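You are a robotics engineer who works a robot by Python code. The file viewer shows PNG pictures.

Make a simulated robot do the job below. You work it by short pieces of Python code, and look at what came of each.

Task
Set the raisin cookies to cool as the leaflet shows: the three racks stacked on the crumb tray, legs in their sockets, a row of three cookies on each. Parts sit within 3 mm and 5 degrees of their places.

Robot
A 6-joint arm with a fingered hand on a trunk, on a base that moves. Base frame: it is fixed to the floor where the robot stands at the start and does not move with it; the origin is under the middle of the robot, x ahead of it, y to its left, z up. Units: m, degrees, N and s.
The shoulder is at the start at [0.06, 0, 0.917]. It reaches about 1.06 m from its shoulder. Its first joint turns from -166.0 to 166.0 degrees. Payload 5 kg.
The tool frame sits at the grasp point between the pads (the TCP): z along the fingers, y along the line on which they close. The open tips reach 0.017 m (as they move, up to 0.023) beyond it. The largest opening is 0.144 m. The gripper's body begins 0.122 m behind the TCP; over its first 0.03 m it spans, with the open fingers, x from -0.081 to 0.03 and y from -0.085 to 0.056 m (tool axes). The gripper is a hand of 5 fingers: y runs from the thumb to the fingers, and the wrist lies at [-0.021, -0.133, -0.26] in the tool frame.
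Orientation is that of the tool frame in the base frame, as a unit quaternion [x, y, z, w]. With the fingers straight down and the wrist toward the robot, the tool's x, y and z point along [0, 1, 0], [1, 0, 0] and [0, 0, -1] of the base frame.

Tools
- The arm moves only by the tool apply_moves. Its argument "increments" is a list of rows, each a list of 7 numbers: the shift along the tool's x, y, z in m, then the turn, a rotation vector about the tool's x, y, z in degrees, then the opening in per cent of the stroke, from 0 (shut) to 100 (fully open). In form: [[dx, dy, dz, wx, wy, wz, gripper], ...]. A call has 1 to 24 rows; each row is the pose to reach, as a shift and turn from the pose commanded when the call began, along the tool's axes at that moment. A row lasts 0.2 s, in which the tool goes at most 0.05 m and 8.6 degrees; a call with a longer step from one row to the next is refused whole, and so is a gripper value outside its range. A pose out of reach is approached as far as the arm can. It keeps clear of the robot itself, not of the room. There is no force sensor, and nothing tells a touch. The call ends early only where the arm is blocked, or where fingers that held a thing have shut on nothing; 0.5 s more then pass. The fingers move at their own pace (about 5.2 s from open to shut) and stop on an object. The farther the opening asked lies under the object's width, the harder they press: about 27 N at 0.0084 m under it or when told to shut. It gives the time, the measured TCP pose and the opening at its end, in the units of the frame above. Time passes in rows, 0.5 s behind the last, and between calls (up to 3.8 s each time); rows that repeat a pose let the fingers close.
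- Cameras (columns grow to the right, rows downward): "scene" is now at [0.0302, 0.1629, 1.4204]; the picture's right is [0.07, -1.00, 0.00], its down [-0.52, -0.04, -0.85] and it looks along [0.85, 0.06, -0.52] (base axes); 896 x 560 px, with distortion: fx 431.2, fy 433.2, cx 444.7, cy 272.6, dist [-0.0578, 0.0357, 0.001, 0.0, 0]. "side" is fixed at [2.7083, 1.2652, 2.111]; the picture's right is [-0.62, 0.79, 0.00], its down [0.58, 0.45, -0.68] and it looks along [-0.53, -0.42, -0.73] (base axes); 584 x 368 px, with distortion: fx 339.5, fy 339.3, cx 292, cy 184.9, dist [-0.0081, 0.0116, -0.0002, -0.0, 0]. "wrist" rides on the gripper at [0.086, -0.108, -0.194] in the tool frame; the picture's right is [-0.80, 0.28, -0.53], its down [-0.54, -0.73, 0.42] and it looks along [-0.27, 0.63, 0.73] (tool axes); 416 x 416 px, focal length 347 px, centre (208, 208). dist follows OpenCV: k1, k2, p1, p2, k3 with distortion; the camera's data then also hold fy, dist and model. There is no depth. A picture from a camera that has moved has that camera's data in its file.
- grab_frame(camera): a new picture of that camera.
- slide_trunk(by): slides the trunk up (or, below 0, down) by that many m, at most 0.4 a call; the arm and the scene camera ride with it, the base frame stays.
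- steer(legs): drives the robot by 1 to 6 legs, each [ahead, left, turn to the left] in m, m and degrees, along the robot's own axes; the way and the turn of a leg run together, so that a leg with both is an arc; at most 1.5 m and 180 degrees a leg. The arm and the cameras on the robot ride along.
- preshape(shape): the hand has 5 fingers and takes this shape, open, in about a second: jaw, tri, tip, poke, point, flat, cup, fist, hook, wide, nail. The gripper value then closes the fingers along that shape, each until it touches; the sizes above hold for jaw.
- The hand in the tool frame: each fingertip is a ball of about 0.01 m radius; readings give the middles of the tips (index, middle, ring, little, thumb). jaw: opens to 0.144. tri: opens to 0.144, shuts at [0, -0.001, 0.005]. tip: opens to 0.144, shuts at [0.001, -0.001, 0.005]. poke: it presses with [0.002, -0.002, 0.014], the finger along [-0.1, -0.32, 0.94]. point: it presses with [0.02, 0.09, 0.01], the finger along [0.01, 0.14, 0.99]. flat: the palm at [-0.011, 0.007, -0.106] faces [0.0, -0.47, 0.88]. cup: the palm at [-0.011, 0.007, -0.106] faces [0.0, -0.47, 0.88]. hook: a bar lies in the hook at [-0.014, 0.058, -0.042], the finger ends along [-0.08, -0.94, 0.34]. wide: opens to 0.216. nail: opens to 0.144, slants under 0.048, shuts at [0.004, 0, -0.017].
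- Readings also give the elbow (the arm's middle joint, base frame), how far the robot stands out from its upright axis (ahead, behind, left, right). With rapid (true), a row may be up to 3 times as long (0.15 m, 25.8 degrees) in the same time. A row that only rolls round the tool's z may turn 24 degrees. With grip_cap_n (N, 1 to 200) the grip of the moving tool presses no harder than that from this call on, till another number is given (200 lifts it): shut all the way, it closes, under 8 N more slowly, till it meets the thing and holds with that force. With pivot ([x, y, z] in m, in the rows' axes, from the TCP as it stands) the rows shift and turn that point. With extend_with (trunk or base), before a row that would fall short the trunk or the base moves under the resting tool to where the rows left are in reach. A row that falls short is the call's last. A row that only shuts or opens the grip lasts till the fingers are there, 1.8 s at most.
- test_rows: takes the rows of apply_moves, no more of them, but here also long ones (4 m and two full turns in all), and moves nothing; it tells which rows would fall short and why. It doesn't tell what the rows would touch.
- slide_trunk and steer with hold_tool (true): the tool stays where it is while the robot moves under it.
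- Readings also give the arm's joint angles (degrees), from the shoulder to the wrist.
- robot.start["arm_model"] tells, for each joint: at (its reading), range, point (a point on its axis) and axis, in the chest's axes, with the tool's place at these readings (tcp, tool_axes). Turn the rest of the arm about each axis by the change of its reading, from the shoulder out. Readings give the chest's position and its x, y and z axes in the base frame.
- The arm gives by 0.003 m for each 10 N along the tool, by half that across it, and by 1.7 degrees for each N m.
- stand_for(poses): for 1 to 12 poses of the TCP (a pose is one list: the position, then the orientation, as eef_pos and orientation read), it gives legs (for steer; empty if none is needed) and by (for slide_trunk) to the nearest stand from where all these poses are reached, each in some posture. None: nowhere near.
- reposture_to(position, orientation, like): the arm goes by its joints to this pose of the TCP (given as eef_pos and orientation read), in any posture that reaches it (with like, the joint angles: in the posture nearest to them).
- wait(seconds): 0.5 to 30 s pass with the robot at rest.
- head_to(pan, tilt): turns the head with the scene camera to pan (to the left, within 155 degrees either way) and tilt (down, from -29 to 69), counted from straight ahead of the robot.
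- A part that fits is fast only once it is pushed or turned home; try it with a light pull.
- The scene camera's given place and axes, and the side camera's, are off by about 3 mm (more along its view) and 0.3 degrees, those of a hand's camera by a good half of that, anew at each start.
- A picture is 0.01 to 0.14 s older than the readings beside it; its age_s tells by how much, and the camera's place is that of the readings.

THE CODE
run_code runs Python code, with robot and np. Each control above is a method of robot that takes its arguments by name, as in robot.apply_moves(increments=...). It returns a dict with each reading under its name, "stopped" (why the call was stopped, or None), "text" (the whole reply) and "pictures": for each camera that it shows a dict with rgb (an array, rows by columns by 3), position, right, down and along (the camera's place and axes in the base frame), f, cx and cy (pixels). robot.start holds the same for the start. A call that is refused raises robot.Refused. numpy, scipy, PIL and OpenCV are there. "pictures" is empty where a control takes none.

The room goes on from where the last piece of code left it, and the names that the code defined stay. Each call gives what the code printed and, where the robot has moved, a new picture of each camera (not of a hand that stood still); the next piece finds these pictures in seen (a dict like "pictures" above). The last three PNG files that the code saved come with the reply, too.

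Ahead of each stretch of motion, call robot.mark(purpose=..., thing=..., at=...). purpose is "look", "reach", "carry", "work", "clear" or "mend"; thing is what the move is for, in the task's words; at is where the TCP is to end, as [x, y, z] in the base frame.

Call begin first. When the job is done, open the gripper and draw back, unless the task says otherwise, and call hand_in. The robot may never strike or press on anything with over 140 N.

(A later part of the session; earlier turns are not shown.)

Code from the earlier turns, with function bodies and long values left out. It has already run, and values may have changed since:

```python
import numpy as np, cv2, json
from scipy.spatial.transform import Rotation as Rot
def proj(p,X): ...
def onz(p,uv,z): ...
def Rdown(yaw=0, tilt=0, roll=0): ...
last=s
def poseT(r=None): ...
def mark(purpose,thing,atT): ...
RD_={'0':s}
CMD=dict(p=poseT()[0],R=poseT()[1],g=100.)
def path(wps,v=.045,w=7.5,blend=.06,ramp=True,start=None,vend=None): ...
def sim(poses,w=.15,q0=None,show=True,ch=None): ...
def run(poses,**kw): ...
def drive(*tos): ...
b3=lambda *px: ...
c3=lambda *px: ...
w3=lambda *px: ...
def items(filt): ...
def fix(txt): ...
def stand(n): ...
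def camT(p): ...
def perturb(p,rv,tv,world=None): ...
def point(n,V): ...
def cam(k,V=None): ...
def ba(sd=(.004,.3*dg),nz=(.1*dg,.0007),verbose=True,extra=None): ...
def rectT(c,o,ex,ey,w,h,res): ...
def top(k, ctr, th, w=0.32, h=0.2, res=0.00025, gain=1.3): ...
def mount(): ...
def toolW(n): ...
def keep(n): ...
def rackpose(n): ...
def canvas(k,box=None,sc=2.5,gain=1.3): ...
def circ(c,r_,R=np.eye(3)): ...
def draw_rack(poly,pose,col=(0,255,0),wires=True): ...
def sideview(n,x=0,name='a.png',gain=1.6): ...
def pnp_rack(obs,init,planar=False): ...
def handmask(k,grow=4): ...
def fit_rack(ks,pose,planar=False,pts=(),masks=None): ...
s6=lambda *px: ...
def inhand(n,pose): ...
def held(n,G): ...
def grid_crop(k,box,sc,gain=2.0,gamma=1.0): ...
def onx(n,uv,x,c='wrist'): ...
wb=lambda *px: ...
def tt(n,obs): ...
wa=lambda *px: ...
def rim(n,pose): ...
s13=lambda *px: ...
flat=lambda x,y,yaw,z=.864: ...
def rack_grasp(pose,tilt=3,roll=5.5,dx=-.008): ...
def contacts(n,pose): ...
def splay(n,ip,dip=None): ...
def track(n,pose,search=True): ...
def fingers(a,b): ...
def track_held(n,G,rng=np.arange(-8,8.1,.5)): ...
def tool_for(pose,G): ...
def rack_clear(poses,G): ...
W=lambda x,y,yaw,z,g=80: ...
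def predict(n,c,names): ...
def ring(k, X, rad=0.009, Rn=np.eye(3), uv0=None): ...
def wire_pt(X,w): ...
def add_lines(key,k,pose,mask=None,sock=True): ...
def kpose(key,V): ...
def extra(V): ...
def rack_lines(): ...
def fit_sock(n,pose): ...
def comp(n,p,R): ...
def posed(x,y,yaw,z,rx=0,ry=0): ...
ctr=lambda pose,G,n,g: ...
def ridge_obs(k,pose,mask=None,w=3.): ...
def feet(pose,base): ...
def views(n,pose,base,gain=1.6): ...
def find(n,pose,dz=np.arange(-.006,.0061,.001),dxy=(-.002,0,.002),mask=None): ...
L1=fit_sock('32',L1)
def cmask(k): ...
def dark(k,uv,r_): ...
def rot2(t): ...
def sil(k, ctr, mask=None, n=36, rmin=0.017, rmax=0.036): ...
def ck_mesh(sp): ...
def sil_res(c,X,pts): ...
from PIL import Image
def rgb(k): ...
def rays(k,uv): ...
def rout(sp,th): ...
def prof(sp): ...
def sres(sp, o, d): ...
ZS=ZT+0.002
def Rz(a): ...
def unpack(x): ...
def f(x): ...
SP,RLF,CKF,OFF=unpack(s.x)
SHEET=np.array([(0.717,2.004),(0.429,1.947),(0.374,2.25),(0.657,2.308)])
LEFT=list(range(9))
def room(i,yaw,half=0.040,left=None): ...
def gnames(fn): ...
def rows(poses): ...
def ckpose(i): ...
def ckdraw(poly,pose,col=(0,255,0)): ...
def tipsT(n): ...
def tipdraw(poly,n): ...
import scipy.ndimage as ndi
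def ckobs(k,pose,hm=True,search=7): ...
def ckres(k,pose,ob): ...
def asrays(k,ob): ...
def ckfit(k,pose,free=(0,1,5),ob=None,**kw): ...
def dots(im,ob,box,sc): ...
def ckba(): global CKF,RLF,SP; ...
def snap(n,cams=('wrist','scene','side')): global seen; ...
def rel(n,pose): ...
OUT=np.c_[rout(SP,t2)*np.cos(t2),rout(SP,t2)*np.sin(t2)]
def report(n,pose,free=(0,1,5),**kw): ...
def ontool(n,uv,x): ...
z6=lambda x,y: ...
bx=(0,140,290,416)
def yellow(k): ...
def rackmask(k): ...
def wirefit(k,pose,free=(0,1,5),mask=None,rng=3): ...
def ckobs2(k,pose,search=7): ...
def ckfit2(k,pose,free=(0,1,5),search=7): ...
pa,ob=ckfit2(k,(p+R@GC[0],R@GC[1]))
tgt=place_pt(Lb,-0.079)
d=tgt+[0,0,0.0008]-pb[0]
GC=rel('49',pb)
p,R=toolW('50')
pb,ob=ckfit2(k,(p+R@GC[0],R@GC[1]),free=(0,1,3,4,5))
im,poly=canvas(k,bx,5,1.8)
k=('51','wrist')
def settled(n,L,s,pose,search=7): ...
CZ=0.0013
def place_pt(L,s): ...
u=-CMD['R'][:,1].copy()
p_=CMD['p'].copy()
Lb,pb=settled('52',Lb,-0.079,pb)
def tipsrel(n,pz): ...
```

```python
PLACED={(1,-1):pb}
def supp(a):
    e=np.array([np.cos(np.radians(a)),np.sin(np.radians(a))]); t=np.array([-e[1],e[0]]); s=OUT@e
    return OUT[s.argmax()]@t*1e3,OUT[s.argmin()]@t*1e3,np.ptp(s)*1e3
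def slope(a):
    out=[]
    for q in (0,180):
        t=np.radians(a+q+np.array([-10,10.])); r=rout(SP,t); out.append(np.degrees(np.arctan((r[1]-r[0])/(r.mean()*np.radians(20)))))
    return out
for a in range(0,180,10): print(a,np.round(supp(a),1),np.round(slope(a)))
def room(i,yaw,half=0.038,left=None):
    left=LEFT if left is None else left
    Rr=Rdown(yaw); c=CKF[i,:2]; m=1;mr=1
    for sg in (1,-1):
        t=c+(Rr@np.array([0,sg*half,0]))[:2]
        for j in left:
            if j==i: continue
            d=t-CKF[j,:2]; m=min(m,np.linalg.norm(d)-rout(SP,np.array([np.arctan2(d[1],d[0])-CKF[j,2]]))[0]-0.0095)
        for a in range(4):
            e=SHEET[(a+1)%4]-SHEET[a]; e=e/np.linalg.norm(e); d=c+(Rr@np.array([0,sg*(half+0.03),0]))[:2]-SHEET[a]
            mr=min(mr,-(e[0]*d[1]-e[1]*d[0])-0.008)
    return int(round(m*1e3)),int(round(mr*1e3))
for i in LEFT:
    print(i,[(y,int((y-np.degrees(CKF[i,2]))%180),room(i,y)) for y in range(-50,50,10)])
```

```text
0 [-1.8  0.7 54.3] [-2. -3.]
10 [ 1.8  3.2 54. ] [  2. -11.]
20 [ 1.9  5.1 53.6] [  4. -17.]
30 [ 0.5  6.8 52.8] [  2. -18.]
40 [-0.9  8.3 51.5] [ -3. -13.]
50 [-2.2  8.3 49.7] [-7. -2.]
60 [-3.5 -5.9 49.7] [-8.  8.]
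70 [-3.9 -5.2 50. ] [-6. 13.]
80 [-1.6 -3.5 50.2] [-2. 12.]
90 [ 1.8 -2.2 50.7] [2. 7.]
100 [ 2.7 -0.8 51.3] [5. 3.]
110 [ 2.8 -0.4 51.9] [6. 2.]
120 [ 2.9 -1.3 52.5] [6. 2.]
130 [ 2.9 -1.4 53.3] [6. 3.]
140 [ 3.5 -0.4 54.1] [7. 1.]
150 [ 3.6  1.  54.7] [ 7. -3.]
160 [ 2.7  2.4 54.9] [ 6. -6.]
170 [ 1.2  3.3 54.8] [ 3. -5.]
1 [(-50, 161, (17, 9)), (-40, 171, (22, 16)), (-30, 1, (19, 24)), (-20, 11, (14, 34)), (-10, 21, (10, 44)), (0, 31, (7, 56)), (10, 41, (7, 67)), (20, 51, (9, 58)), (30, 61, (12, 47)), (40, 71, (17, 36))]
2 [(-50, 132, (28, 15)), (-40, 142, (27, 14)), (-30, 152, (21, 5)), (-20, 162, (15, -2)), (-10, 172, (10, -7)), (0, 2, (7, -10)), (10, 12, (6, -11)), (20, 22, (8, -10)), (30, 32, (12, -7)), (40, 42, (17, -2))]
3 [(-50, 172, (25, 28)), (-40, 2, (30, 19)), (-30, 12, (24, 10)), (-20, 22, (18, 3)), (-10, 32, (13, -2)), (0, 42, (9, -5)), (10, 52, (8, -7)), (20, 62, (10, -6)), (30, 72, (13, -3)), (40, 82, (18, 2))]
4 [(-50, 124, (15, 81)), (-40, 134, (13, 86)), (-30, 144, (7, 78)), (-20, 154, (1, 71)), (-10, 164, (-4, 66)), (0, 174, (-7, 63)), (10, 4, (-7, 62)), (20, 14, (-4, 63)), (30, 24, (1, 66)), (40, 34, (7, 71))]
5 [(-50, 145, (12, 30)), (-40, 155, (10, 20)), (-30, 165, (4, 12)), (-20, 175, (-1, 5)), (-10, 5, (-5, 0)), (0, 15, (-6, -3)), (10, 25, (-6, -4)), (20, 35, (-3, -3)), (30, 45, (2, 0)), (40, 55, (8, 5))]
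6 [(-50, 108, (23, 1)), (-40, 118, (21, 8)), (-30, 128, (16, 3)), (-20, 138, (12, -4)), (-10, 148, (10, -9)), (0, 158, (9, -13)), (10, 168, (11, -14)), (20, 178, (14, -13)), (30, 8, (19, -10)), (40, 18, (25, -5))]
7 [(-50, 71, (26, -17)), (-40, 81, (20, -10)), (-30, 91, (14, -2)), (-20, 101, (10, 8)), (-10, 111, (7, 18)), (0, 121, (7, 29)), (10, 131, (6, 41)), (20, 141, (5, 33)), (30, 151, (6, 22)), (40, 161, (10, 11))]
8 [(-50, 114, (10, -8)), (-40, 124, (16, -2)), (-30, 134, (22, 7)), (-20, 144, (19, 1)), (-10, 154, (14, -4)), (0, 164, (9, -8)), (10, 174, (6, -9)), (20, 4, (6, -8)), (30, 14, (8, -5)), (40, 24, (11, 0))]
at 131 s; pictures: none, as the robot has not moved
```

```python
def retreat(back=0.0,g=36):
    p,R=CMD['p'].copy(),CMD['R']; u=R[:,1].copy(); u[2]=0
    return [(p+u*back*0.6+[0,0,0.002],R,CMD['g']),(p+u*back+[0,0,0.006],R,CMD['g']),(p+u*back+[0,0,0.016],R,g)]
def to_cookie(i,yaw,pre,zc=1.03):
    c=CKF[i,:2]; p,R,g=pre[-1]
    wps=[(np.r_[p[:2],zc-0.025],R,g),(np.array([0.75,p[1]+0.10,zc]),R,g),(np.array([0.755,1.70,max(zc,1.04)]),Rdown(min(yaw,-18),0.7),g),(np.r_[c+[0.012,-0.02],0.97],Rdown(yaw-3,0.7),g),(np.r_[c,0.888],Rdown(yaw,0.7),g)]
    return pre+path(wps,start=dict(p=p,R=R,g=g))
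try:
    ps=to_cookie(1,33,retreat(0.005))
except Exception as e:
    print('dict start failed',e)
    def to_cookie(i,yaw,pre,zc=1.03):
        c=CKF[i,:2]; p,R,g=pre[-1]
        wps=[(np.r_[p[:2],zc-0.025],R,g),(np.array([0.75,p[1]+0.10,zc]),R,g),(np.array([0.755,1.70,max(zc,1.04)]),Rdown(min(yaw,-18),0.7),g),(np.r_[c+[0.012,-0.02],0.97],Rdown(yaw-3,0.7),g),(np.r_[c,0.888],Rdown(yaw,0.7),g)]
        return pre+path(wps,start=(p,R,g))
    ps=to_cookie(1,33,retreat(0.005))
sim(ps,0.10)
```

```text
dict start failed 0
0 [0.74  0.862 0.939] [ 48.  56.   0.  59. -38.  40.  35.] 0.0 (0.074, 'towerleaf', 20)
1 [0.74  0.86  0.943] [ 48.  56.   0.  58. -38.  41.  34.] 0.0 (0.076, 'towerleaf', 20)
2 [0.74  0.86  0.953] [ 48.  56.   0.  58. -37.  42.  33.] 0.0 (0.076, 'towerleaf', 165)
3 [0.74  0.86  0.978] [ 48.  54.   0.  57. -37.  44.  30.] 0.0 (0.075, 'towerleaf', 165)
4 [0.743 0.885 1.003] [ 47.  49.   0.  62. -38.  45.  33.] 0.0 (0.08, 'towerleaf', 164)
5 [0.746 0.919 1.019] [ 44.  44.   0.  69. -40.  44.  36.] 0.0 (0.085, 'towerleaf', 164)
6 [0.749 0.963 1.027] [ 42.  38.   0.  77. -42.  43.  41.] 0.0 (0.089, 'towerleaf', 164)
7 [0.75  1.007 1.03 ] [ 39.  33.   0.  85. -44.  40.  44.] 0.0 (0.092, 'towerleaf', 164)
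8 [0.751 1.051 1.031] [ 36.  29.   0.  92. -45.  37.  47.] 0.0 (0.093, 'towerleaf', 164)
9 [0.751 1.095 1.032] [ 33.  24.   0.  98. -46.  35.  49.] 0.0 (0.095, 'towerleaf', 164)
10 [0.751 1.14  1.032] [ 30.  21.   0. 104. -47.  33.  52.] 0.0 (0.096, 'towerleaf', 164)
11 [0.752 1.184 1.033] [ 27.  17.   0. 108. -48.  32.  54.] 0.0 (0.09, 'pressleaf', 165)
12 [0.752 1.228 1.034] [ 23.  14.   0. 112. -50.  32.  56.] 0.0 (0.087, 'pressleaf', 165)
13 [0.752 1.273 1.034] [ 19.  12.   0. 116. -51.  31.  58.] 0.0 (0.087, 'pressleaf', 165)
14 [0.752 1.317 1.035] [ 14.   9.   0. 119. -53.  32.  61.] 0.0 (0.088, 'pressleaf', 165)
15 [0.753 1.361 1.035] [  9.   7.   0. 121. -54.  32.  63.] 0.0 (0.086, 'pressleaf', 117)
16 [0.753 1.406 1.036] [  4.   6.   0. 122. -55.  33.  64.] 0.0 (0.084, 'pressleaf', 117)
17 [0.753 1.45  1.037] [ -1.   5.   0. 123. -56.  34.  66.] 0.0 (0.081, 'pressleaf', 117)
18 [0.754 1.494 1.037] [ -6.   5.   0. 124. -57.  35.  68.] 0.0 (0.079, 'pressleaf', 117)
19 [0.754 1.539 1.038] [-11.   5.   0. 123. -57.  37.  69.] 0.0 (0.077, 'pressleaf', 117)
20 [0.754 1.583 1.038] [-16.   6.   0. 122. -58.  38.  70.] 0.0 (0.075, 'pressleaf', 117)
21 [0.755 1.627 1.039] [-21.   8.   0. 120. -58.  39.  70.] 0.0 (0.074, 'pressleaf', 117)
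22 [0.752 1.671 1.039] [-25.   9.   0. 119. -58.  40.  70.] 0.0 (0.081, 'pressleaf', 117)
23 [0.743 1.713 1.035] [-29.  10.   0. 118. -58.  40.  71.] 0.0 (0.091, 'pressleaf', 23)
24 [0.726 1.752 1.029] [-34.  10.   0. 118. -59.  38.  71.] 0.0 (0.093, 'pressleaf', 165)
25 [0.705 1.79  1.021] [-38.  11.   0. 119. -59.  37.  72.] 0.0 (0.104, 'pressleaf', 165)
26 [0.683 1.828 1.013] [-42.  12.   0. 119. -60.  35.  73.] 0.0 (0.124, 'pressleaf', 165)
27 [0.662 1.866 1.005] [-46.  13.   0. 119. -61.  33.  74.] 0.0 (0.151, 'pressleaf', 165)
28 [0.641 1.904 0.997] [-50.  15.   0. 118. -61.  31.  74.] 0.0 (0.182, 'pressleaf', 165)
29 [0.619 1.942 0.989] [-54.  17.   0. 116. -61.  30.  73.] 0.0 (0.215, 'wall', 152)
30 [0.598 1.98  0.981] [-57.  20.   0. 114. -60.  28.  72.] 0.0 (0.232, 'wall', 152)
31 [0.58  2.012 0.965] [-60.  23.   0. 112. -61.  26.  72.] 0.0 (0.248, 'wall', 152)
32 [0.567 2.036 0.938] [-61.  27.   0. 110. -65.  23.  77.] 0.0 (0.26, 'wall', 152)
33 [0.561 2.046 0.907] [-62.  31.   0. 109. -73.  21.  85.] 0.0 (0.266, 'wall', 152)
34 [0.558 2.051 0.888] [-63.  34.   0. 108. -78.  20.  91.] 0.0 (0.268, 'wall', 152)
rows 35 min clear (0.074, 'pressleaf', 117, 21) max joint step 8.5 ik err 0.0 end q [-63.  34.   0. 108. -78.  20.  91.]
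at 131 s; pictures: none, as the robot has not moved
```

```python
mark('clear','raisin cookie',ps[10][0])
run(ps[:11]); snap('53')
mark('reach','raisin cookie',np.r_[CKF[1,:2],0.858])
run(ps[11:]); snap('54')
Lt,pt=settled('53',Lb,-0.079,pb)
pz,ob=ckfit2(('54','wrist'),ckpose(1)); print((pz[0]-ckpose(1)[0])*1e3); tipsrel('54',pz)
```

```text
t 134.3 at [0.7513 1.1415 1.0286] err mm [ 0.1  1.9 -3.8] deg [ 0.13 -0.16  0.11] w 0.0515 q [30.4, 21.0, 0.0, 103.8, -47.1, 32.7, 52.0] chest z 1.1761
53 tool [0.7524 1.1407 1.0288] off cmd mm [ 1.2  1.1 -3.6] deg [ 0.06 -0.06  0.05]
t 139.8 at [0.5592 2.0537 0.8896] err mm [1.3 2.8 1.6] deg [-0.05  0.01 -0.16] w 0.0515 q [-62.4, 33.2, 0.0, 108.7, -78.4, 20.2, 91.5] chest z 1.176
54 tool [0.5594 2.0546 0.8885] off cmd mm [1.5 3.7 0.5] deg [ 0.   -0.06 -0.18]
('53', 'wrist') wirefit [-0.58  1.27  1.62  1.01] score 1.446 153
numpy/_core/fromnumeric.py:3860: RuntimeWarning: Mean of empty slice.
  return _methods._mean(a, axis=axis, dtype=dtype,
numpy/_core/_methods.py:144: RuntimeWarning: invalid value encountered in scalar divide
  ret = ret.dtype.type(ret / rcount)
('53', 'wrist') cookie [0.743  0.8637 0.9385] up [0. 0. 1.] n 0 0 rms nan in tool [-142.2  239.1   87.1]
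cookie - place [-2.3 -1.   0. ]
('54', 'wrist') cookie [0.5576 2.0513 0.8632] up [0. 0. 1.] n 3 43 rms 1.14 in tool [-1.8 -3.  25.3]
[-0.228   0.4404  0.    ]
  tip beyond outline 15.0 z 38.3 az -109
  tip beyond outline 8.5 z 39.4 az 62
  tips [0.0007, 0.0359, -0.0135] [0.0009, -0.037, -0.0137]
at 140 s; pictures: scene, wrist, side, a.png
```

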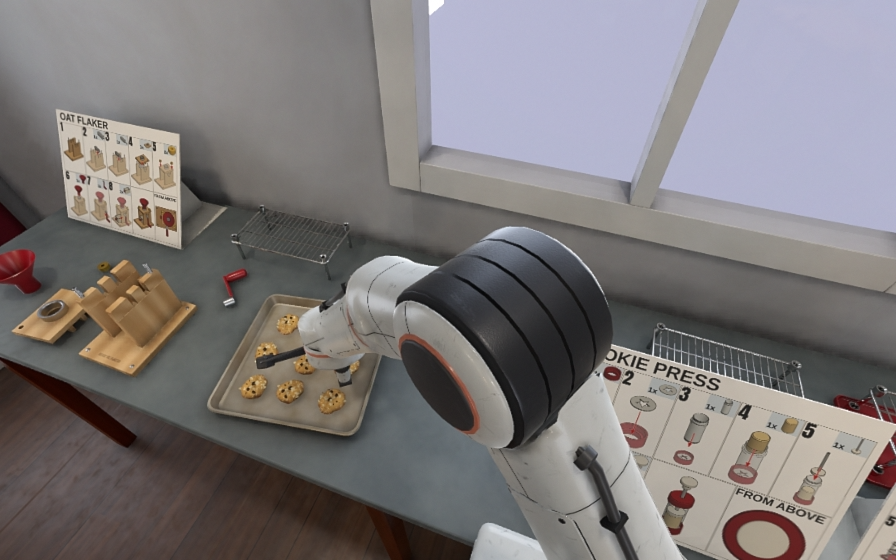

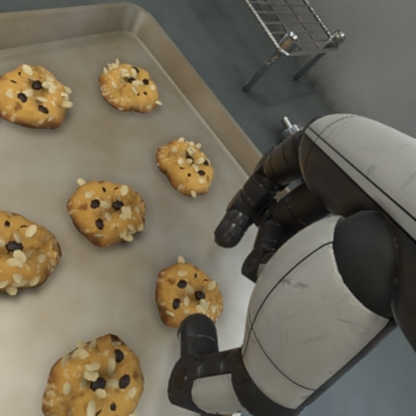

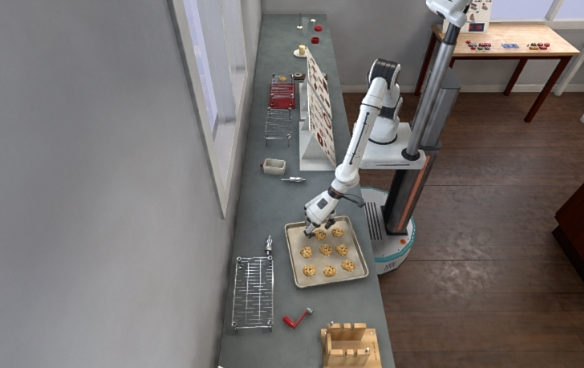

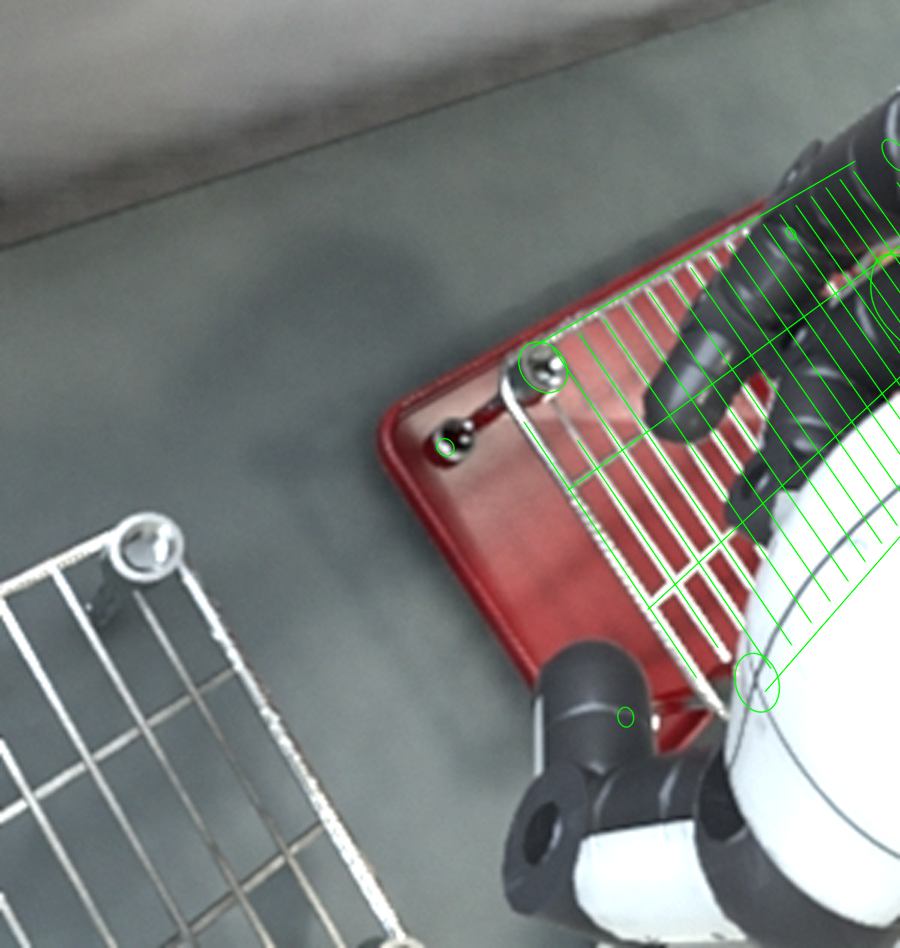

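```python
NN=[54]
def sn(cams=('wrist','scene','side')):
    NN[0]+=1; n=str(NN[0]); snap(n,cams); return n
def grasp(i,n,pz,zfree=0.8538):
    global GC
    p,R=toolW(n); p2,_=poseT(); zoff=(p[2]+p2[2])/2-CMD['p'][2]
    d=pz[0]-(p+R@np.array([0.0022,-0.0013,-0.0057])); xy=CMD['p'][:2]+d[:2]; R_=CMD['R']; zf=zfree-0.7*zoff; p0=CMD['p'].copy(); g=CMD['g']
    print('shift',d[:2]*1e3,'zoff',zoff*1e3); assert np.linalg.norm(d[:2])<0.008
    mark('reach','raisin cookie',np.r_[xy,0.858])
    run([(np.r_[xy-0.2*d[:2],p0[2]-0.007],R_,g),(np.r_[xy,zf+0.017],R_,g),(np.r_[xy,zf+0.009],R_,g),(np.r_[xy,zf+0.0045],R_,g),(np.r_[xy,zf+0.002],R_,g),(np.r_[xy,zf+0.0005],R_,g),(np.r_[xy,zf],R_,0),(np.r_[xy,zf],R_,0)],grip_cap_n=5)
    n=sn(); pz,ob=ckfit2((n,'wrist'),pz); tipsrel(n,pz); GC=rel(n,pz); return n,pz
def liftck(to):
    global GC
    mark('carry','raisin cookie',to); p0=CMD['p'].copy()
    run([(p0+[0,0,z],CMD['R'],0) for z in (0.0035,0.0095,0.0175)])
    n=sn(); p,R=toolW(n); pz,ob=ckfit2((n,'wrist'),(p+R@GC[0],R@GC[1]),free=(0,1,3,4,5)); tipsrel(n,pz); G2=rel(n,pz)
    print('moved in hand',np.round((G2[0]-GC[0])*1e3,1),np.round(Rot.from_matrix(G2[1]@GC[1].T).as_rotvec(degrees=True),1)); GC=G2
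    im,poly=canvas((n,'wrist'),(140,190,280,400),4,2.0); Image.fromarray(im).save('a.png'); return n,pz
n,pz=grasp(1,'54',pz)
n,pz=liftck(place_pt(Lb,0)-[0,0,0.005])
```

```text
shift [ 0.4596 -4.4306] zoff 1.0337161628153346
t 142.5 at [0.561  2.0507 0.8583] err mm [2.7 4.3 5.2] deg [ 0.39 -0.36 -0.17] w 0.0389 q [-62.1, 36.7, 0.0, 109.0, -91.7, 19.3, 105.7] chest z 1.176
55 tool [0.5612 2.0508 0.8582] off cmd mm [2.9 4.4 5.1] deg [ 0.44 -0.36 -0.19]
('55', 'wrist') cookie [0.5585 2.0521 0.8632] up [0. 0. 1.] n 3 35 rms 1.20 in tool [ 2.5 -1.6 -5. ]
  tip beyond outline 5.6 z 12.1 az -110
  tip beyond outline 6.8 z 12.3 az 69
  tips [0.0035, 0.0282, -0.0172] [0.0023, -0.0333, -0.0172]
t 144.2 at [0.5607 2.046  0.8704] err mm [ 2.4 -0.5 -0.2] deg [ 0.06  0.   -0.16] w 0.0373 q [-61.9, 34.7, 0.0, 109.7, -86.3, 19.3, 99.8] chest z 1.1759
56 tool [0.5607 2.0482 0.8715] off cmd mm [2.3 1.7 0.9] deg [ 0.03 -0.07 -0.13]
('56', 'wrist') cookie [0.5578 2.0496 0.8765] up [0.073 0.028 0.997] n 3 37 rms 0.83 in tool [ 2.8 -1.7 -5. ]
  tip beyond outline 5.9 z 11.6 az -110
  tip beyond outline 5.9 z 10.8 az 71
  tips [0.0037, 0.0292, -0.0146] [0.0013, -0.0315, -0.0178]
moved in hand [ 0.3 -0.1  0. ] [3.9 1.1 0.1]
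at 144 s; pictures: scene, wrist, side, a.png
```

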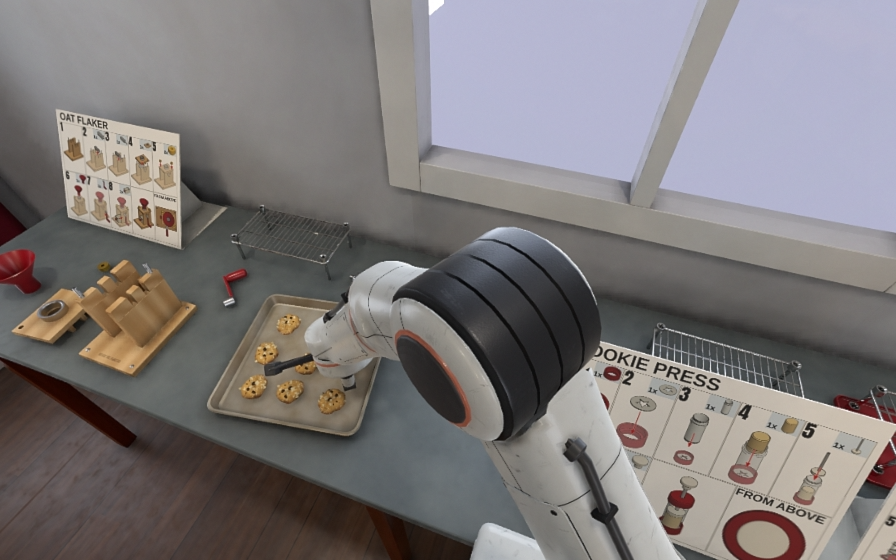

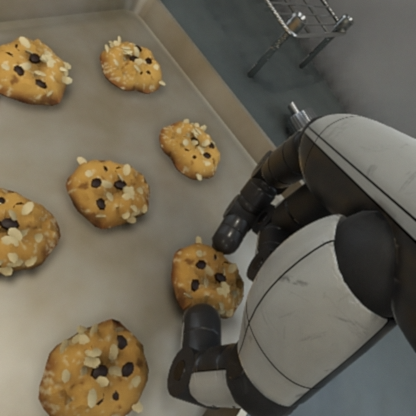

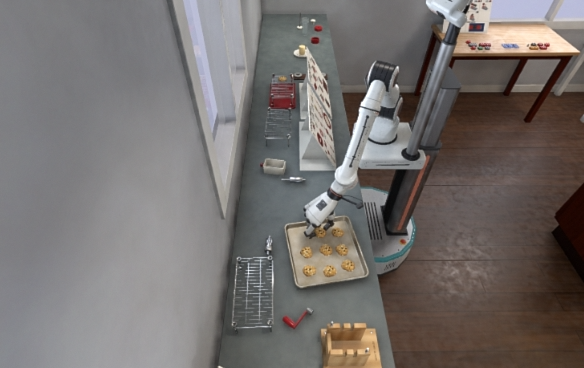

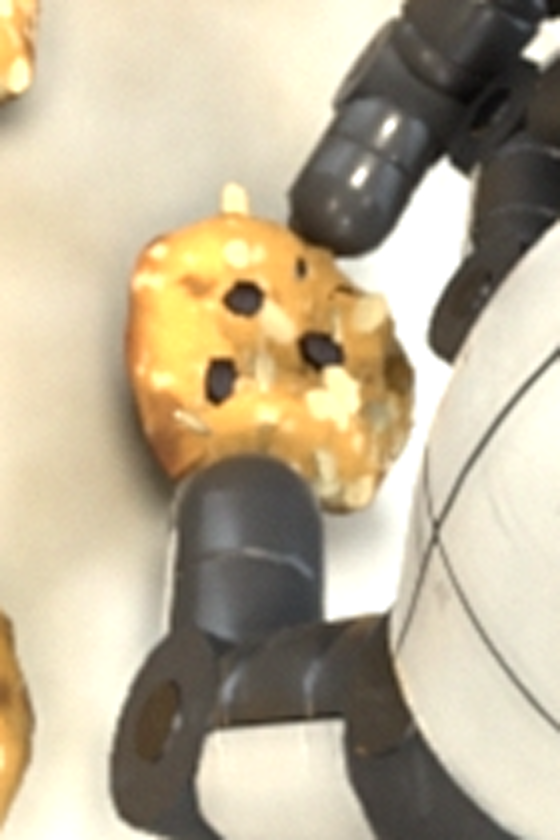

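```python
LEFT.remove(1)
def carry(L,s,yaw=-75,zc=1.02,tilt=0,go=True):
    tgt=place_pt(L,s); Rp=Rdown(yaw,tilt); pp=tgt-Rp@GC[0]+[-0.0015,0,0.002]
    y0=np.degrees(np.arctan2(CMD['R'][1,1],CMD['R'][0,1]))
    wps=[(np.r_[CMD['p'][:2],0.94],CMD['R'],0),(np.array([0.75,1.72,max(zc,1.035)]),Rdown(min(y0-15,-18),tilt),0),(np.array([0.75,pp[1]+0.07,zc]),Rp,0),(pp+[0,0,0.048],Rp,0),(pp+[0,0,0.011],Rp,0)]
    ps=path(wps,v=0.043); sim(ps,0.10,show=not go)
    if go: mark('carry','raisin cookie',pp); run(ps)
    return ps
def look(L,s):
    global GC
    n=sn(); k=(n,'wrist'); p,R=toolW(n)
    L=wirefit(k,L,free=(0,1,2,5),rng=3); pb,ob=ckfit2(k,(p+R@GC[0],R@GC[1]),free=(0,1,3,4,5)); GC=rel(n,pb); d=pb[0]-place_pt(L,s); print('cookie - place',np.round(d*1e3,1)); tipsrel(n,pb)
    im,poly=canvas(k,(0,100,300,416),3,1.7); ckdraw(poly,pb); dots(im,ob,(0,100,300,416),3); draw_rack(poly,L); Image.fromarray(im).save('a.png')
    return L,pb,d
LR=(L1[0]+[0.0008,0.0003,0],L1[1])
carry(LR,0.0); Lb,pb,d=look(LR,0.0)
```

```text
rows 32 min clear (0.071, 'pressleaf', 117, 13) max joint step 9.2 ik err 0.0 end q [ 44.  46.   0.  77. -47.  35.  50.]
t 152.5 at [0.7404 0.939  0.9416] err mm [ 1.9 -0.7 -3.9] deg [-0.06  0.1   0.08] w 0.0372 q [43.6, 45.8, 0.0, 77.2, -47.3, 34.5, 51.3] chest z 1.1756
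57 tool [0.7402 0.94   0.9422] off cmd mm [ 1.7  0.3 -3.3] deg [0.02 0.15 0.03]
('57', 'wrist') wirefit [ 0.55  0.15  0.94 -0.22] score 0.994 594
('57', 'wrist') cookie [0.7424 0.9433 0.9472] up [ 0.009 -0.055  0.998] n 3 22 rms 0.74 in tool [ 3.  -2.6 -5. ]
cookie - place [-0.4  0.9  8.8]
  tip beyond outline 5.7 z 12.6 az -112
  tip beyond outline 6.0 z 11.7 az 70
  tips [0.0025, 0.0279, -0.016] [0.0025, -0.0327, -0.0184]
at 152 s; pictures: scene, wrist, side, a.png
```

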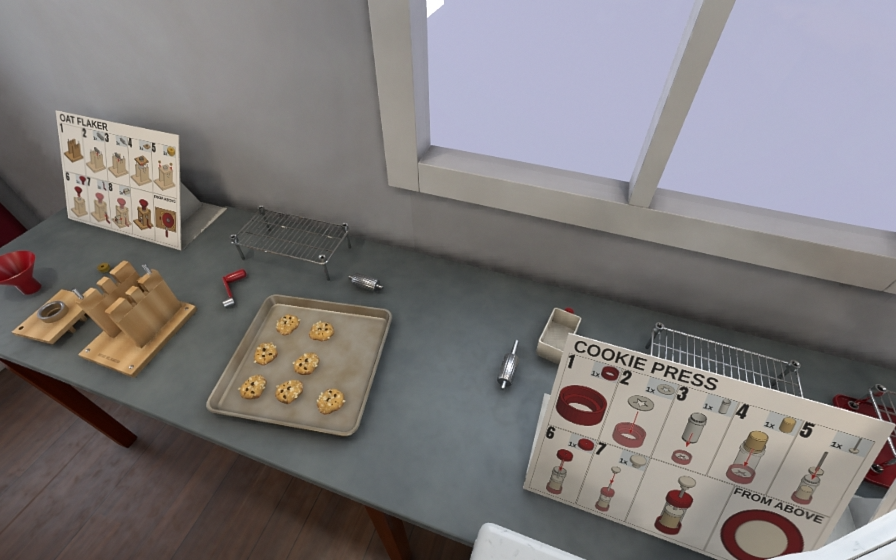

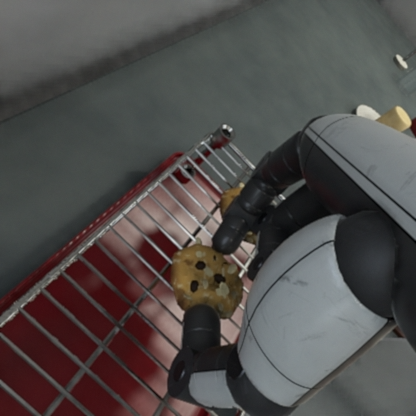

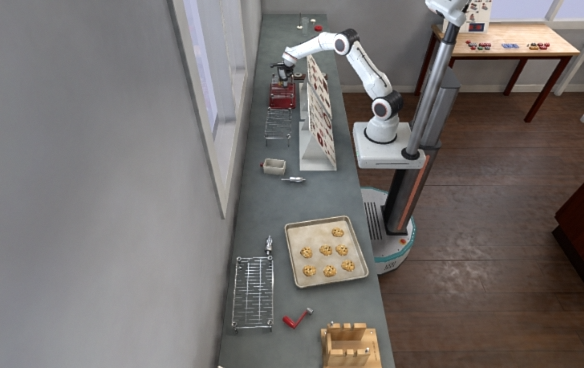

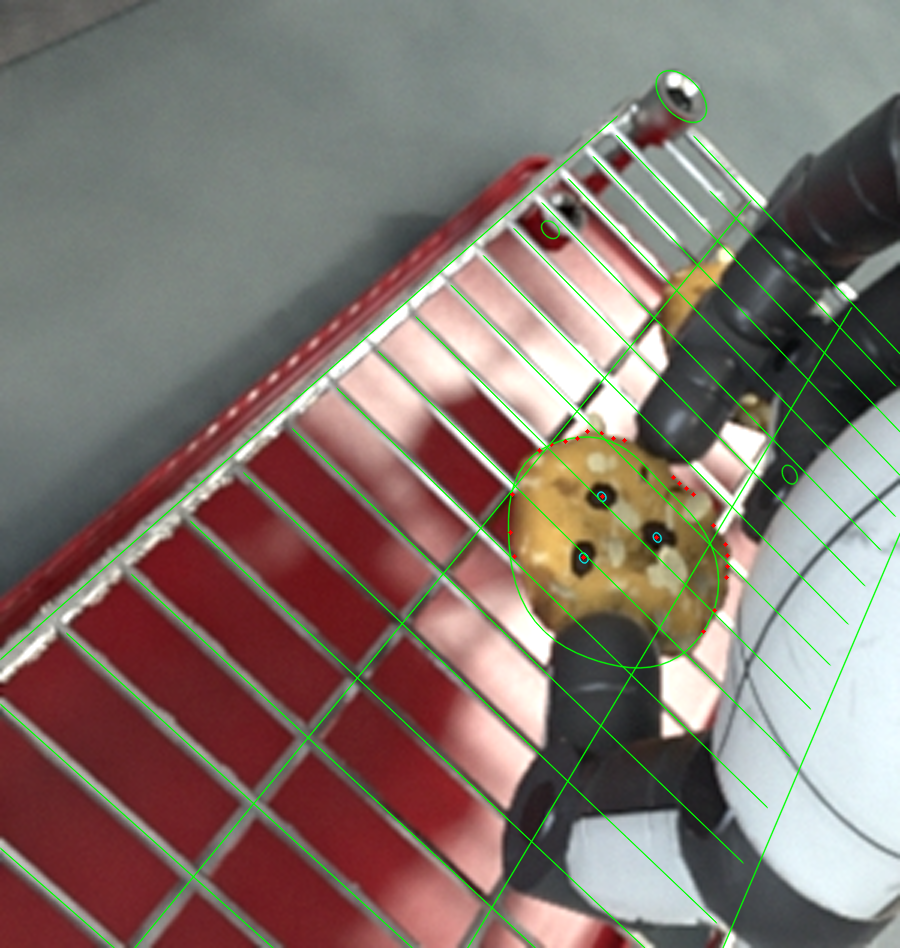

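```python
def setdown(L,s,pb,d,bias=(0,0.0005),zleft=0.0013):
    p_=CMD['p'].copy(); m=np.r_[bias,zleft]-d; assert np.linalg.norm(m[:2])<0.005 and -0.018<m[2]<0.001
    run([(p_+m*[1,1,0.65],CMD['R'],0),(p_+m,CMD['R'],0),(p_+m,CMD['R'],0)])
    mark('clear','raisin cookie',p_+[0,0,0.06])
    tp=np.array(last['fingertips']); g=((tp[0,1]-tp[4,1])+0.0085-0.021)/0.1445*100; print('open to',g)
    run([(p_+m,CMD['R'],g)])
    n=sn(); L,pb=settled(n,L,s,pb); tipsrel(n,pb); return L,pb
Lb,pb=setdown(Lb,0.0,pb,d)
```

```text
t 153.2 at [0.74   0.9399 0.9346] err mm [ 1.1  0.6 -3.4] deg [0.1  0.06 0.08] w 0.0372 q [43.6, 46.5, 0.0, 77.2, -47.8, 33.9, 52.2] chest z 1.1757
open to 33.2871972318339
t 154.7 at [0.7399 0.9399 0.935 ] err mm [ 1.   0.6 -3. ] deg [0.1  0.06 0.08] w 0.0454 q [43.6, 46.5, 0.0, 77.2, -47.8, 33.9, 52.2] chest z 1.1756
58 tool [0.7394 0.9398 0.9341] off cmd mm [ 0.5  0.5 -3.8] deg [ 0.1   0.22 -0.05]
('58', 'wrist') wirefit [-0.83 -0.01 -1.12 -0.07] score 1.053 577
('58', 'wrist') cookie [0.742  0.9423 0.9373] up [0. 0. 1.] n 3 31 rms 1.15 in tool [ 3.1 -1.8 -3.2]
cookie - place [ 0.1 -0.1  0. ]
  tip beyond outline 11.5 z 12.5 az -112
  tip beyond outline 9.5 z 15.1 az 71
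  tips [0.0025, 0.0338, -0.0158] [0.0022, -0.036, -0.0182]
at 155 s; pictures: scene, wrist, side, a.png
```

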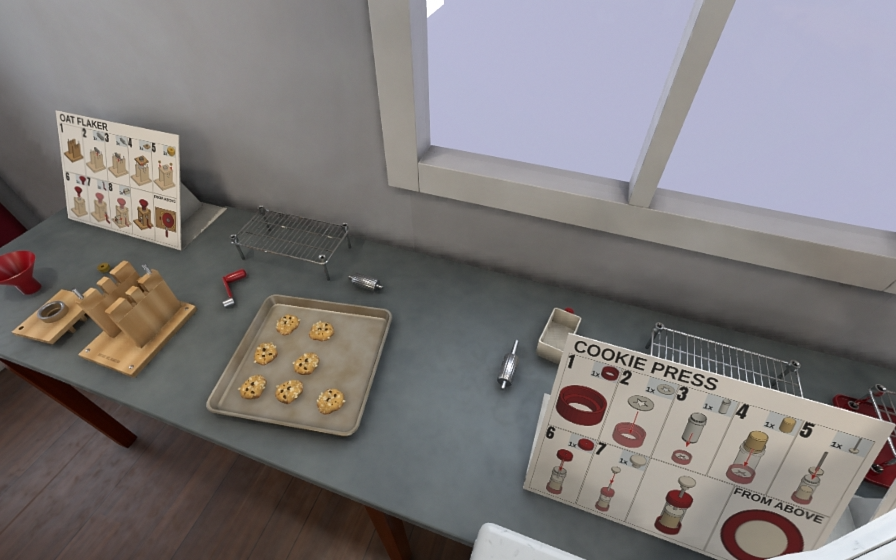

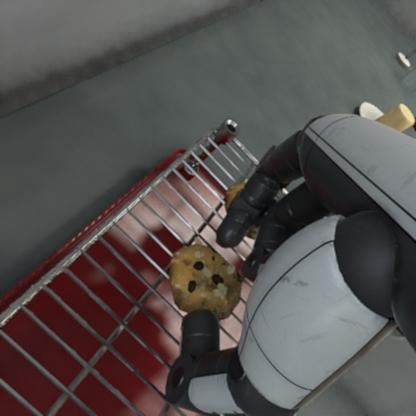

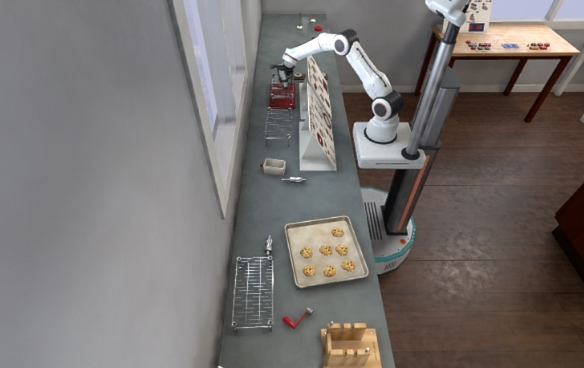

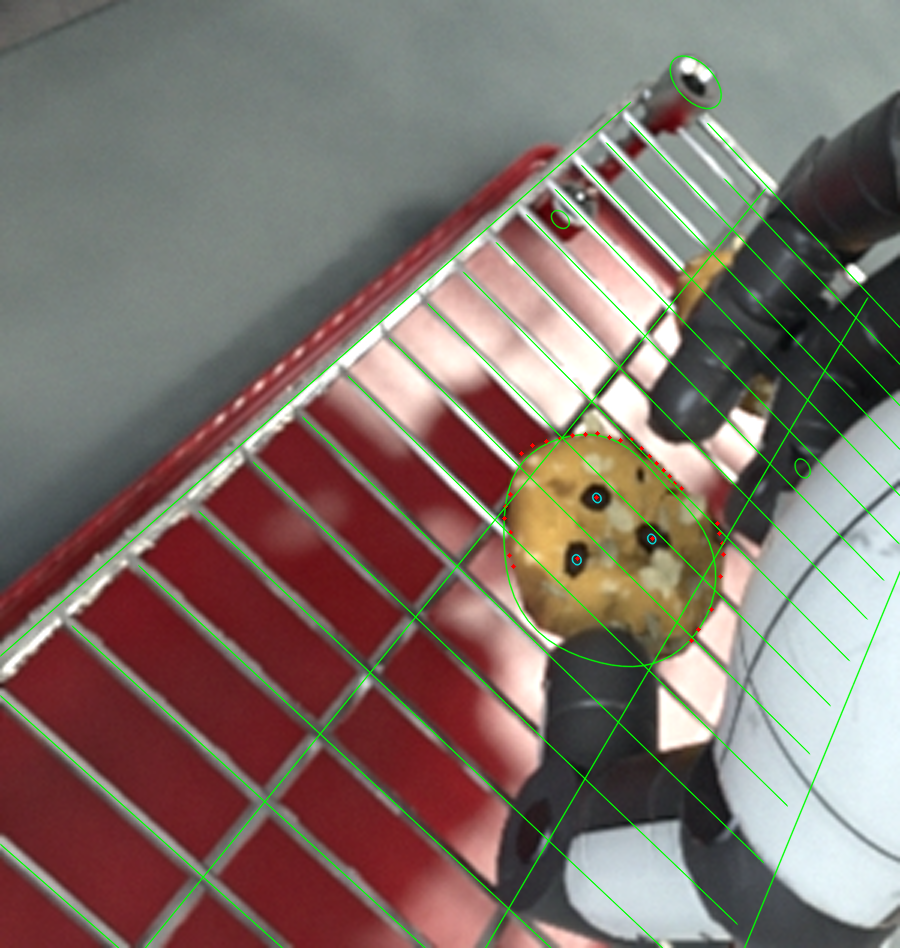

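```python
PLACED[(1,0)]=pb
for n,nm in (('54','a.png'),('41','b.png')):
    im,poly=canvas((n,'wrist'),(0,0,416,416),2.6,1.5)
    for z,col in ((0.882,(0,255,0)),(ZS,(255,0,0))):
        for a in range(4): 
            Xs=np.c_[np.linspace(SHEET[a],SHEET[(a+1)%4],30),np.full(30,z)]; c_=cam((n,'wrist')); Xs=Xs[(Xs-c_['position'])@c_['along']>0.05]
            if len(Xs)>1: poly(Xs,col)
    Image.fromarray(im).save(nm)
im,poly=canvas(('58','scene'),(200,285,400,440),6,1.3)
poly(np.c_[SHEET[[0,1,2,3,0]],np.full(5,0.882)]); Image.fromarray(im).save('c.png')
for i in LEFT:
    pz,ob=ckfit2(('54','wrist'),ckpose(i),search=3); print(i,np.round((pz[0]-ckpose(i)[0])*1e3,1))
```

```text
('54', 'wrist') cookie [0.4784 2.0408 0.8632] up [0. 0. 1.] n 3 27 rms 0.78 in tool [ 32.4 -75.3  26.1]
2 [0.2 0.2 0. ]
('54', 'wrist') cookie [0.6204 2.1442 0.8632] up [0. 0. 1.] n 2 48 rms 1.37 in tool [ 42.4 100.1  24.1]
3 [1.4 1.2 0. ]
('54', 'wrist') cookie [0.5362 2.1311 0.8632] up [0. 0. 1.] n 3 50 rms 1.17 in tool [77.  22.3 25. ]
4 [ 0.5 -0.1  0. ]
('54', 'wrist') cookie [0.4684 2.1303 0.8632] up [0. 0. 1.] n 1 20 rms 0.99 in tool [113.  -35.1  25.6]
5 [-0.1  0.2  0. ]
('54', 'wrist') cookie [0.6105 2.2288 0.8632] up [0. 0. 1.] n 2 39 rms 1.25 in tool [118.8 137.6  23.6]
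6 [0.9 1.1 0. ]
('54', 'wrist') cookie [0.528  2.2301 0.8632] up [0. 0. 1.] n 3 33 rms 0.91 in tool [164.5  69.   24.4]
7 [0.7 0.8 0. ]
('54', 'wrist') cookie [0.4507 2.2047 0.8632] up [0. 0. 1.] n 0 0 rms nan in tool [185.2  -9.7  25.3]
8 [0. 0. 0.]
at 155 s; pictures: a.png, b.png, c.png
```

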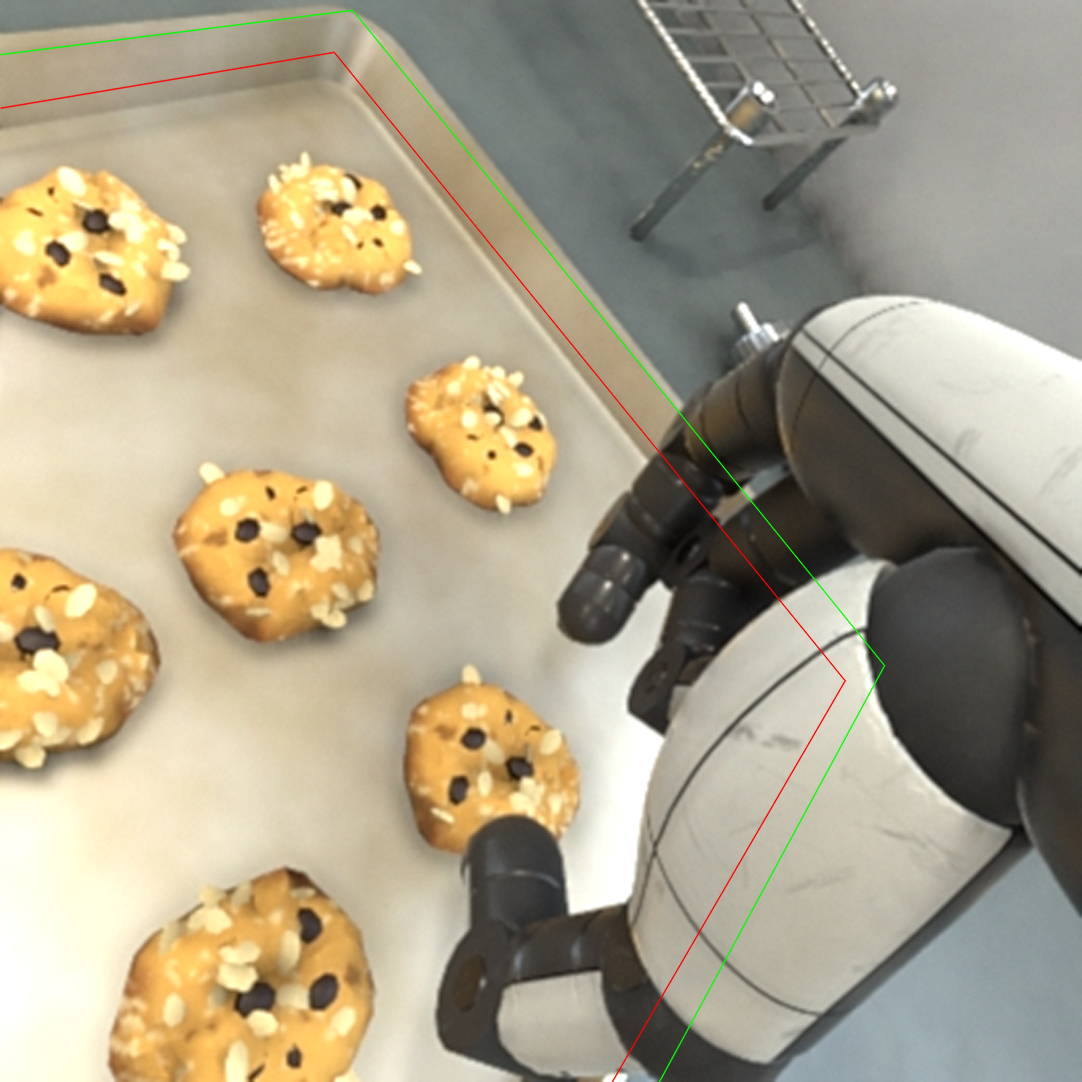

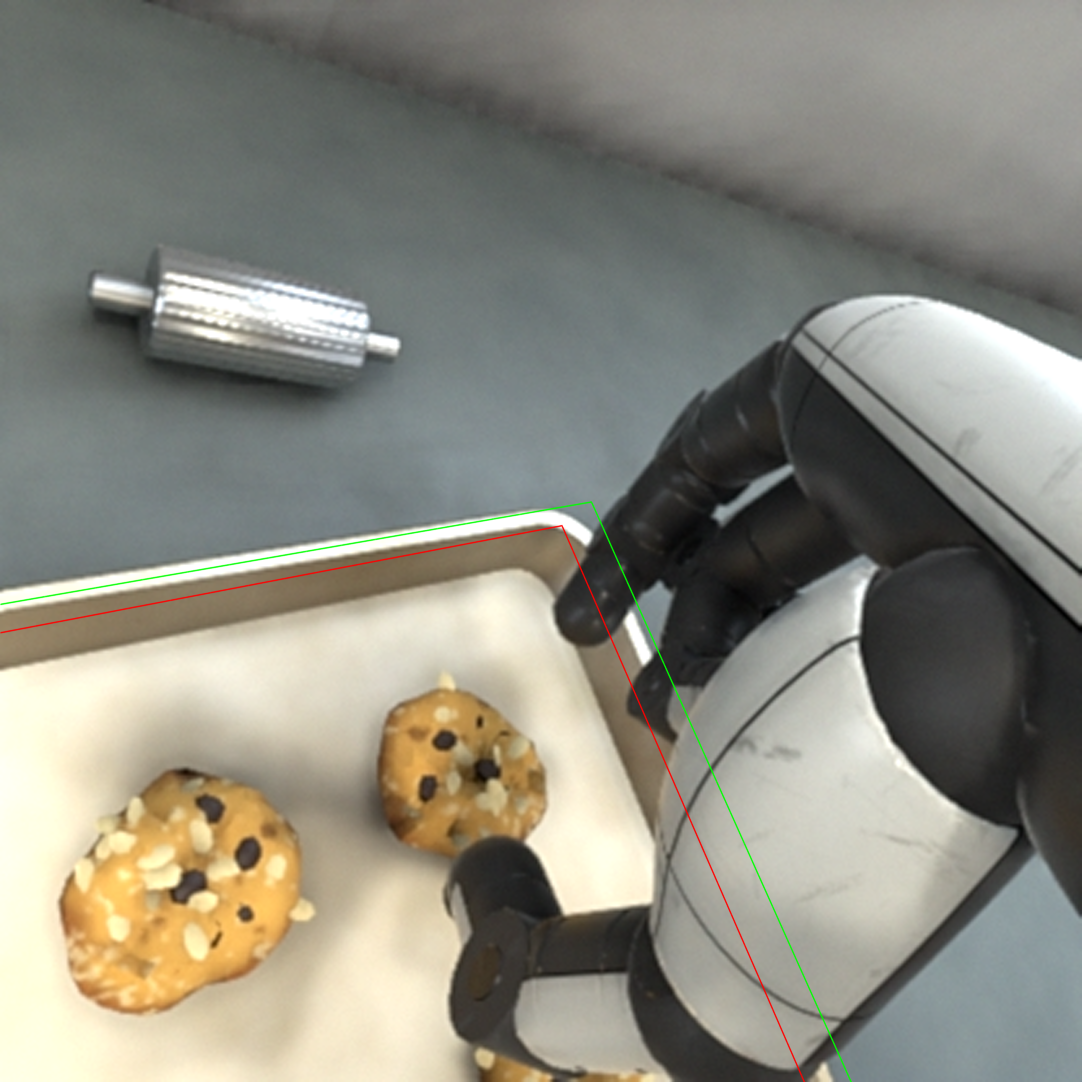

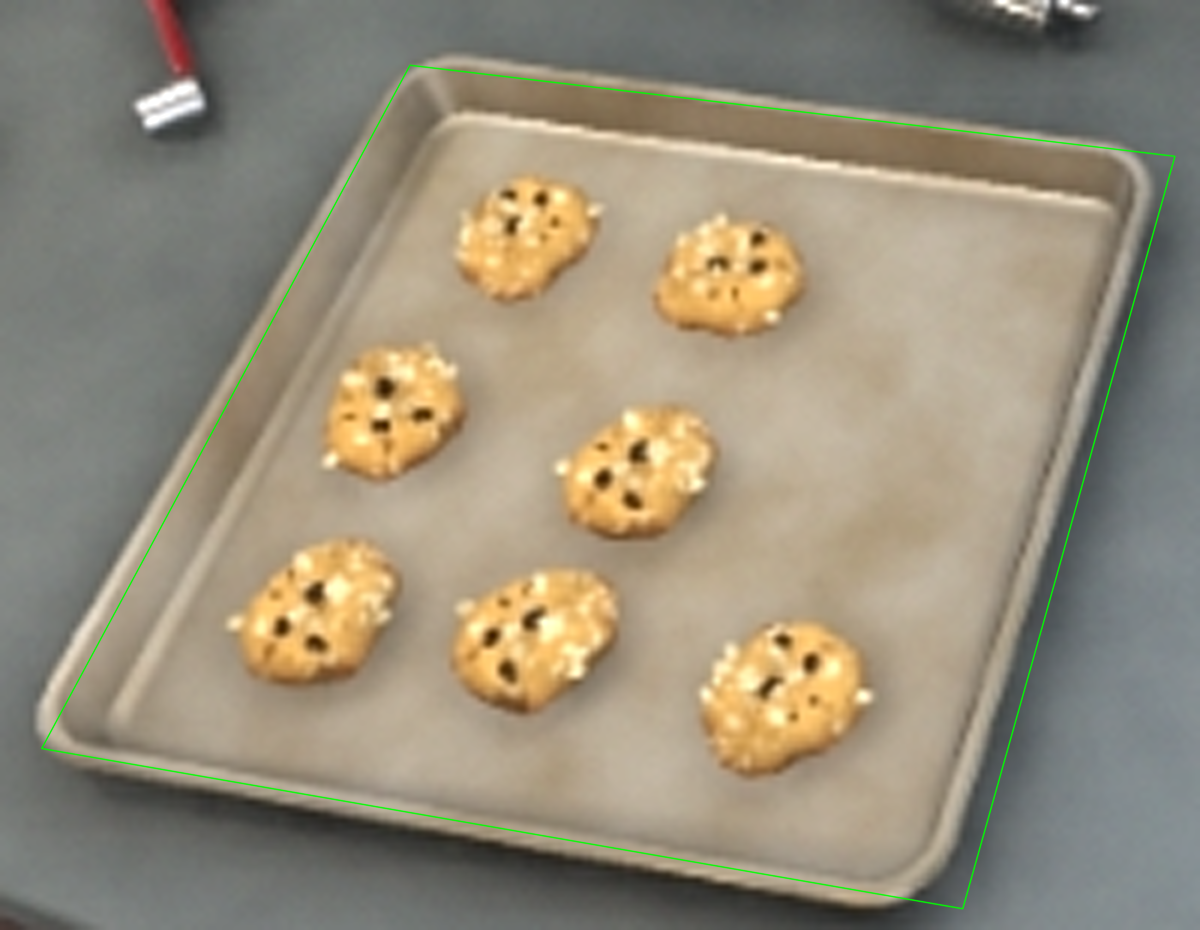

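```python
def sd(a,X):
    e=SHEET[(a+1)%4]-SHEET[a]; e=e/np.linalg.norm(e); d=X[:2]-SHEET[a]; return -(e[0]*d[1]-e[1]*d[0])*1e3
w_=lambda x,y:np.array([x,y])/2.6-0.5; s_=lambda x,y:np.array([x,y])/6+[199.5,284.5]
for z in (0.880,0.884,0.888):
    print(z,'+X side',[round(sd(3,onz(cam(k),u,z)),1) for k,u in [(('41','wrist'),w_(0,612)),(('41','wrist'),w_(500,531)),(('58','scene'),s_(700,97)),(('58','scene'),s_(1000,138)),(('54','wrist'),w_(450,110)),(('54','wrist'),w_(650,370))]],
      '-Y',[round(sd(0,onz(cam(k),u,z)),1) for k,u in [(('41','wrist'),w_(627,632)),(('58','scene'),s_(1040,490))]],
      '-X',[round(sd(1,onz(cam(k),u,z)),1) for k,u in [(('58','scene'),s_(470,810))]],'+Y',[round(sd(2,onz(cam(k),u,z)),1) for k,u in [(('58','scene'),s_(235,390)),(('54','wrist'),w_(150,27))]])
```

```text
0.88 +X side [np.float64(1.0), np.float64(3.7), np.float64(-2.9), np.float64(-0.4), np.float64(-10.7), np.float64(-5.3)] -Y [np.float64(7.6), np.float64(14.3)] -X [np.float64(5.0)] +Y [np.float64(-1.1), np.float64(-5.0)]
0.884 +X side [np.float64(2.5), np.float64(5.1), np.float64(0.1), np.float64(2.6), np.float64(-5.0), np.float64(0.2)] -Y [np.float64(11.4), np.float64(13.2)] -X [np.float64(3.5)] +Y [np.float64(1.5), np.float64(-1.2)]
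0.888 +X side [np.float64(4.0), np.float64(6.5), np.float64(3.2), np.float64(5.7), np.float64(0.7), np.float64(5.8)] -Y [np.float64(15.2), np.float64(12.1)] -X [np.float64(2.0)] +Y [np.float64(4.1), np.float64(2.6)]
at 155 s; pictures: none, as the robot has not moved
```

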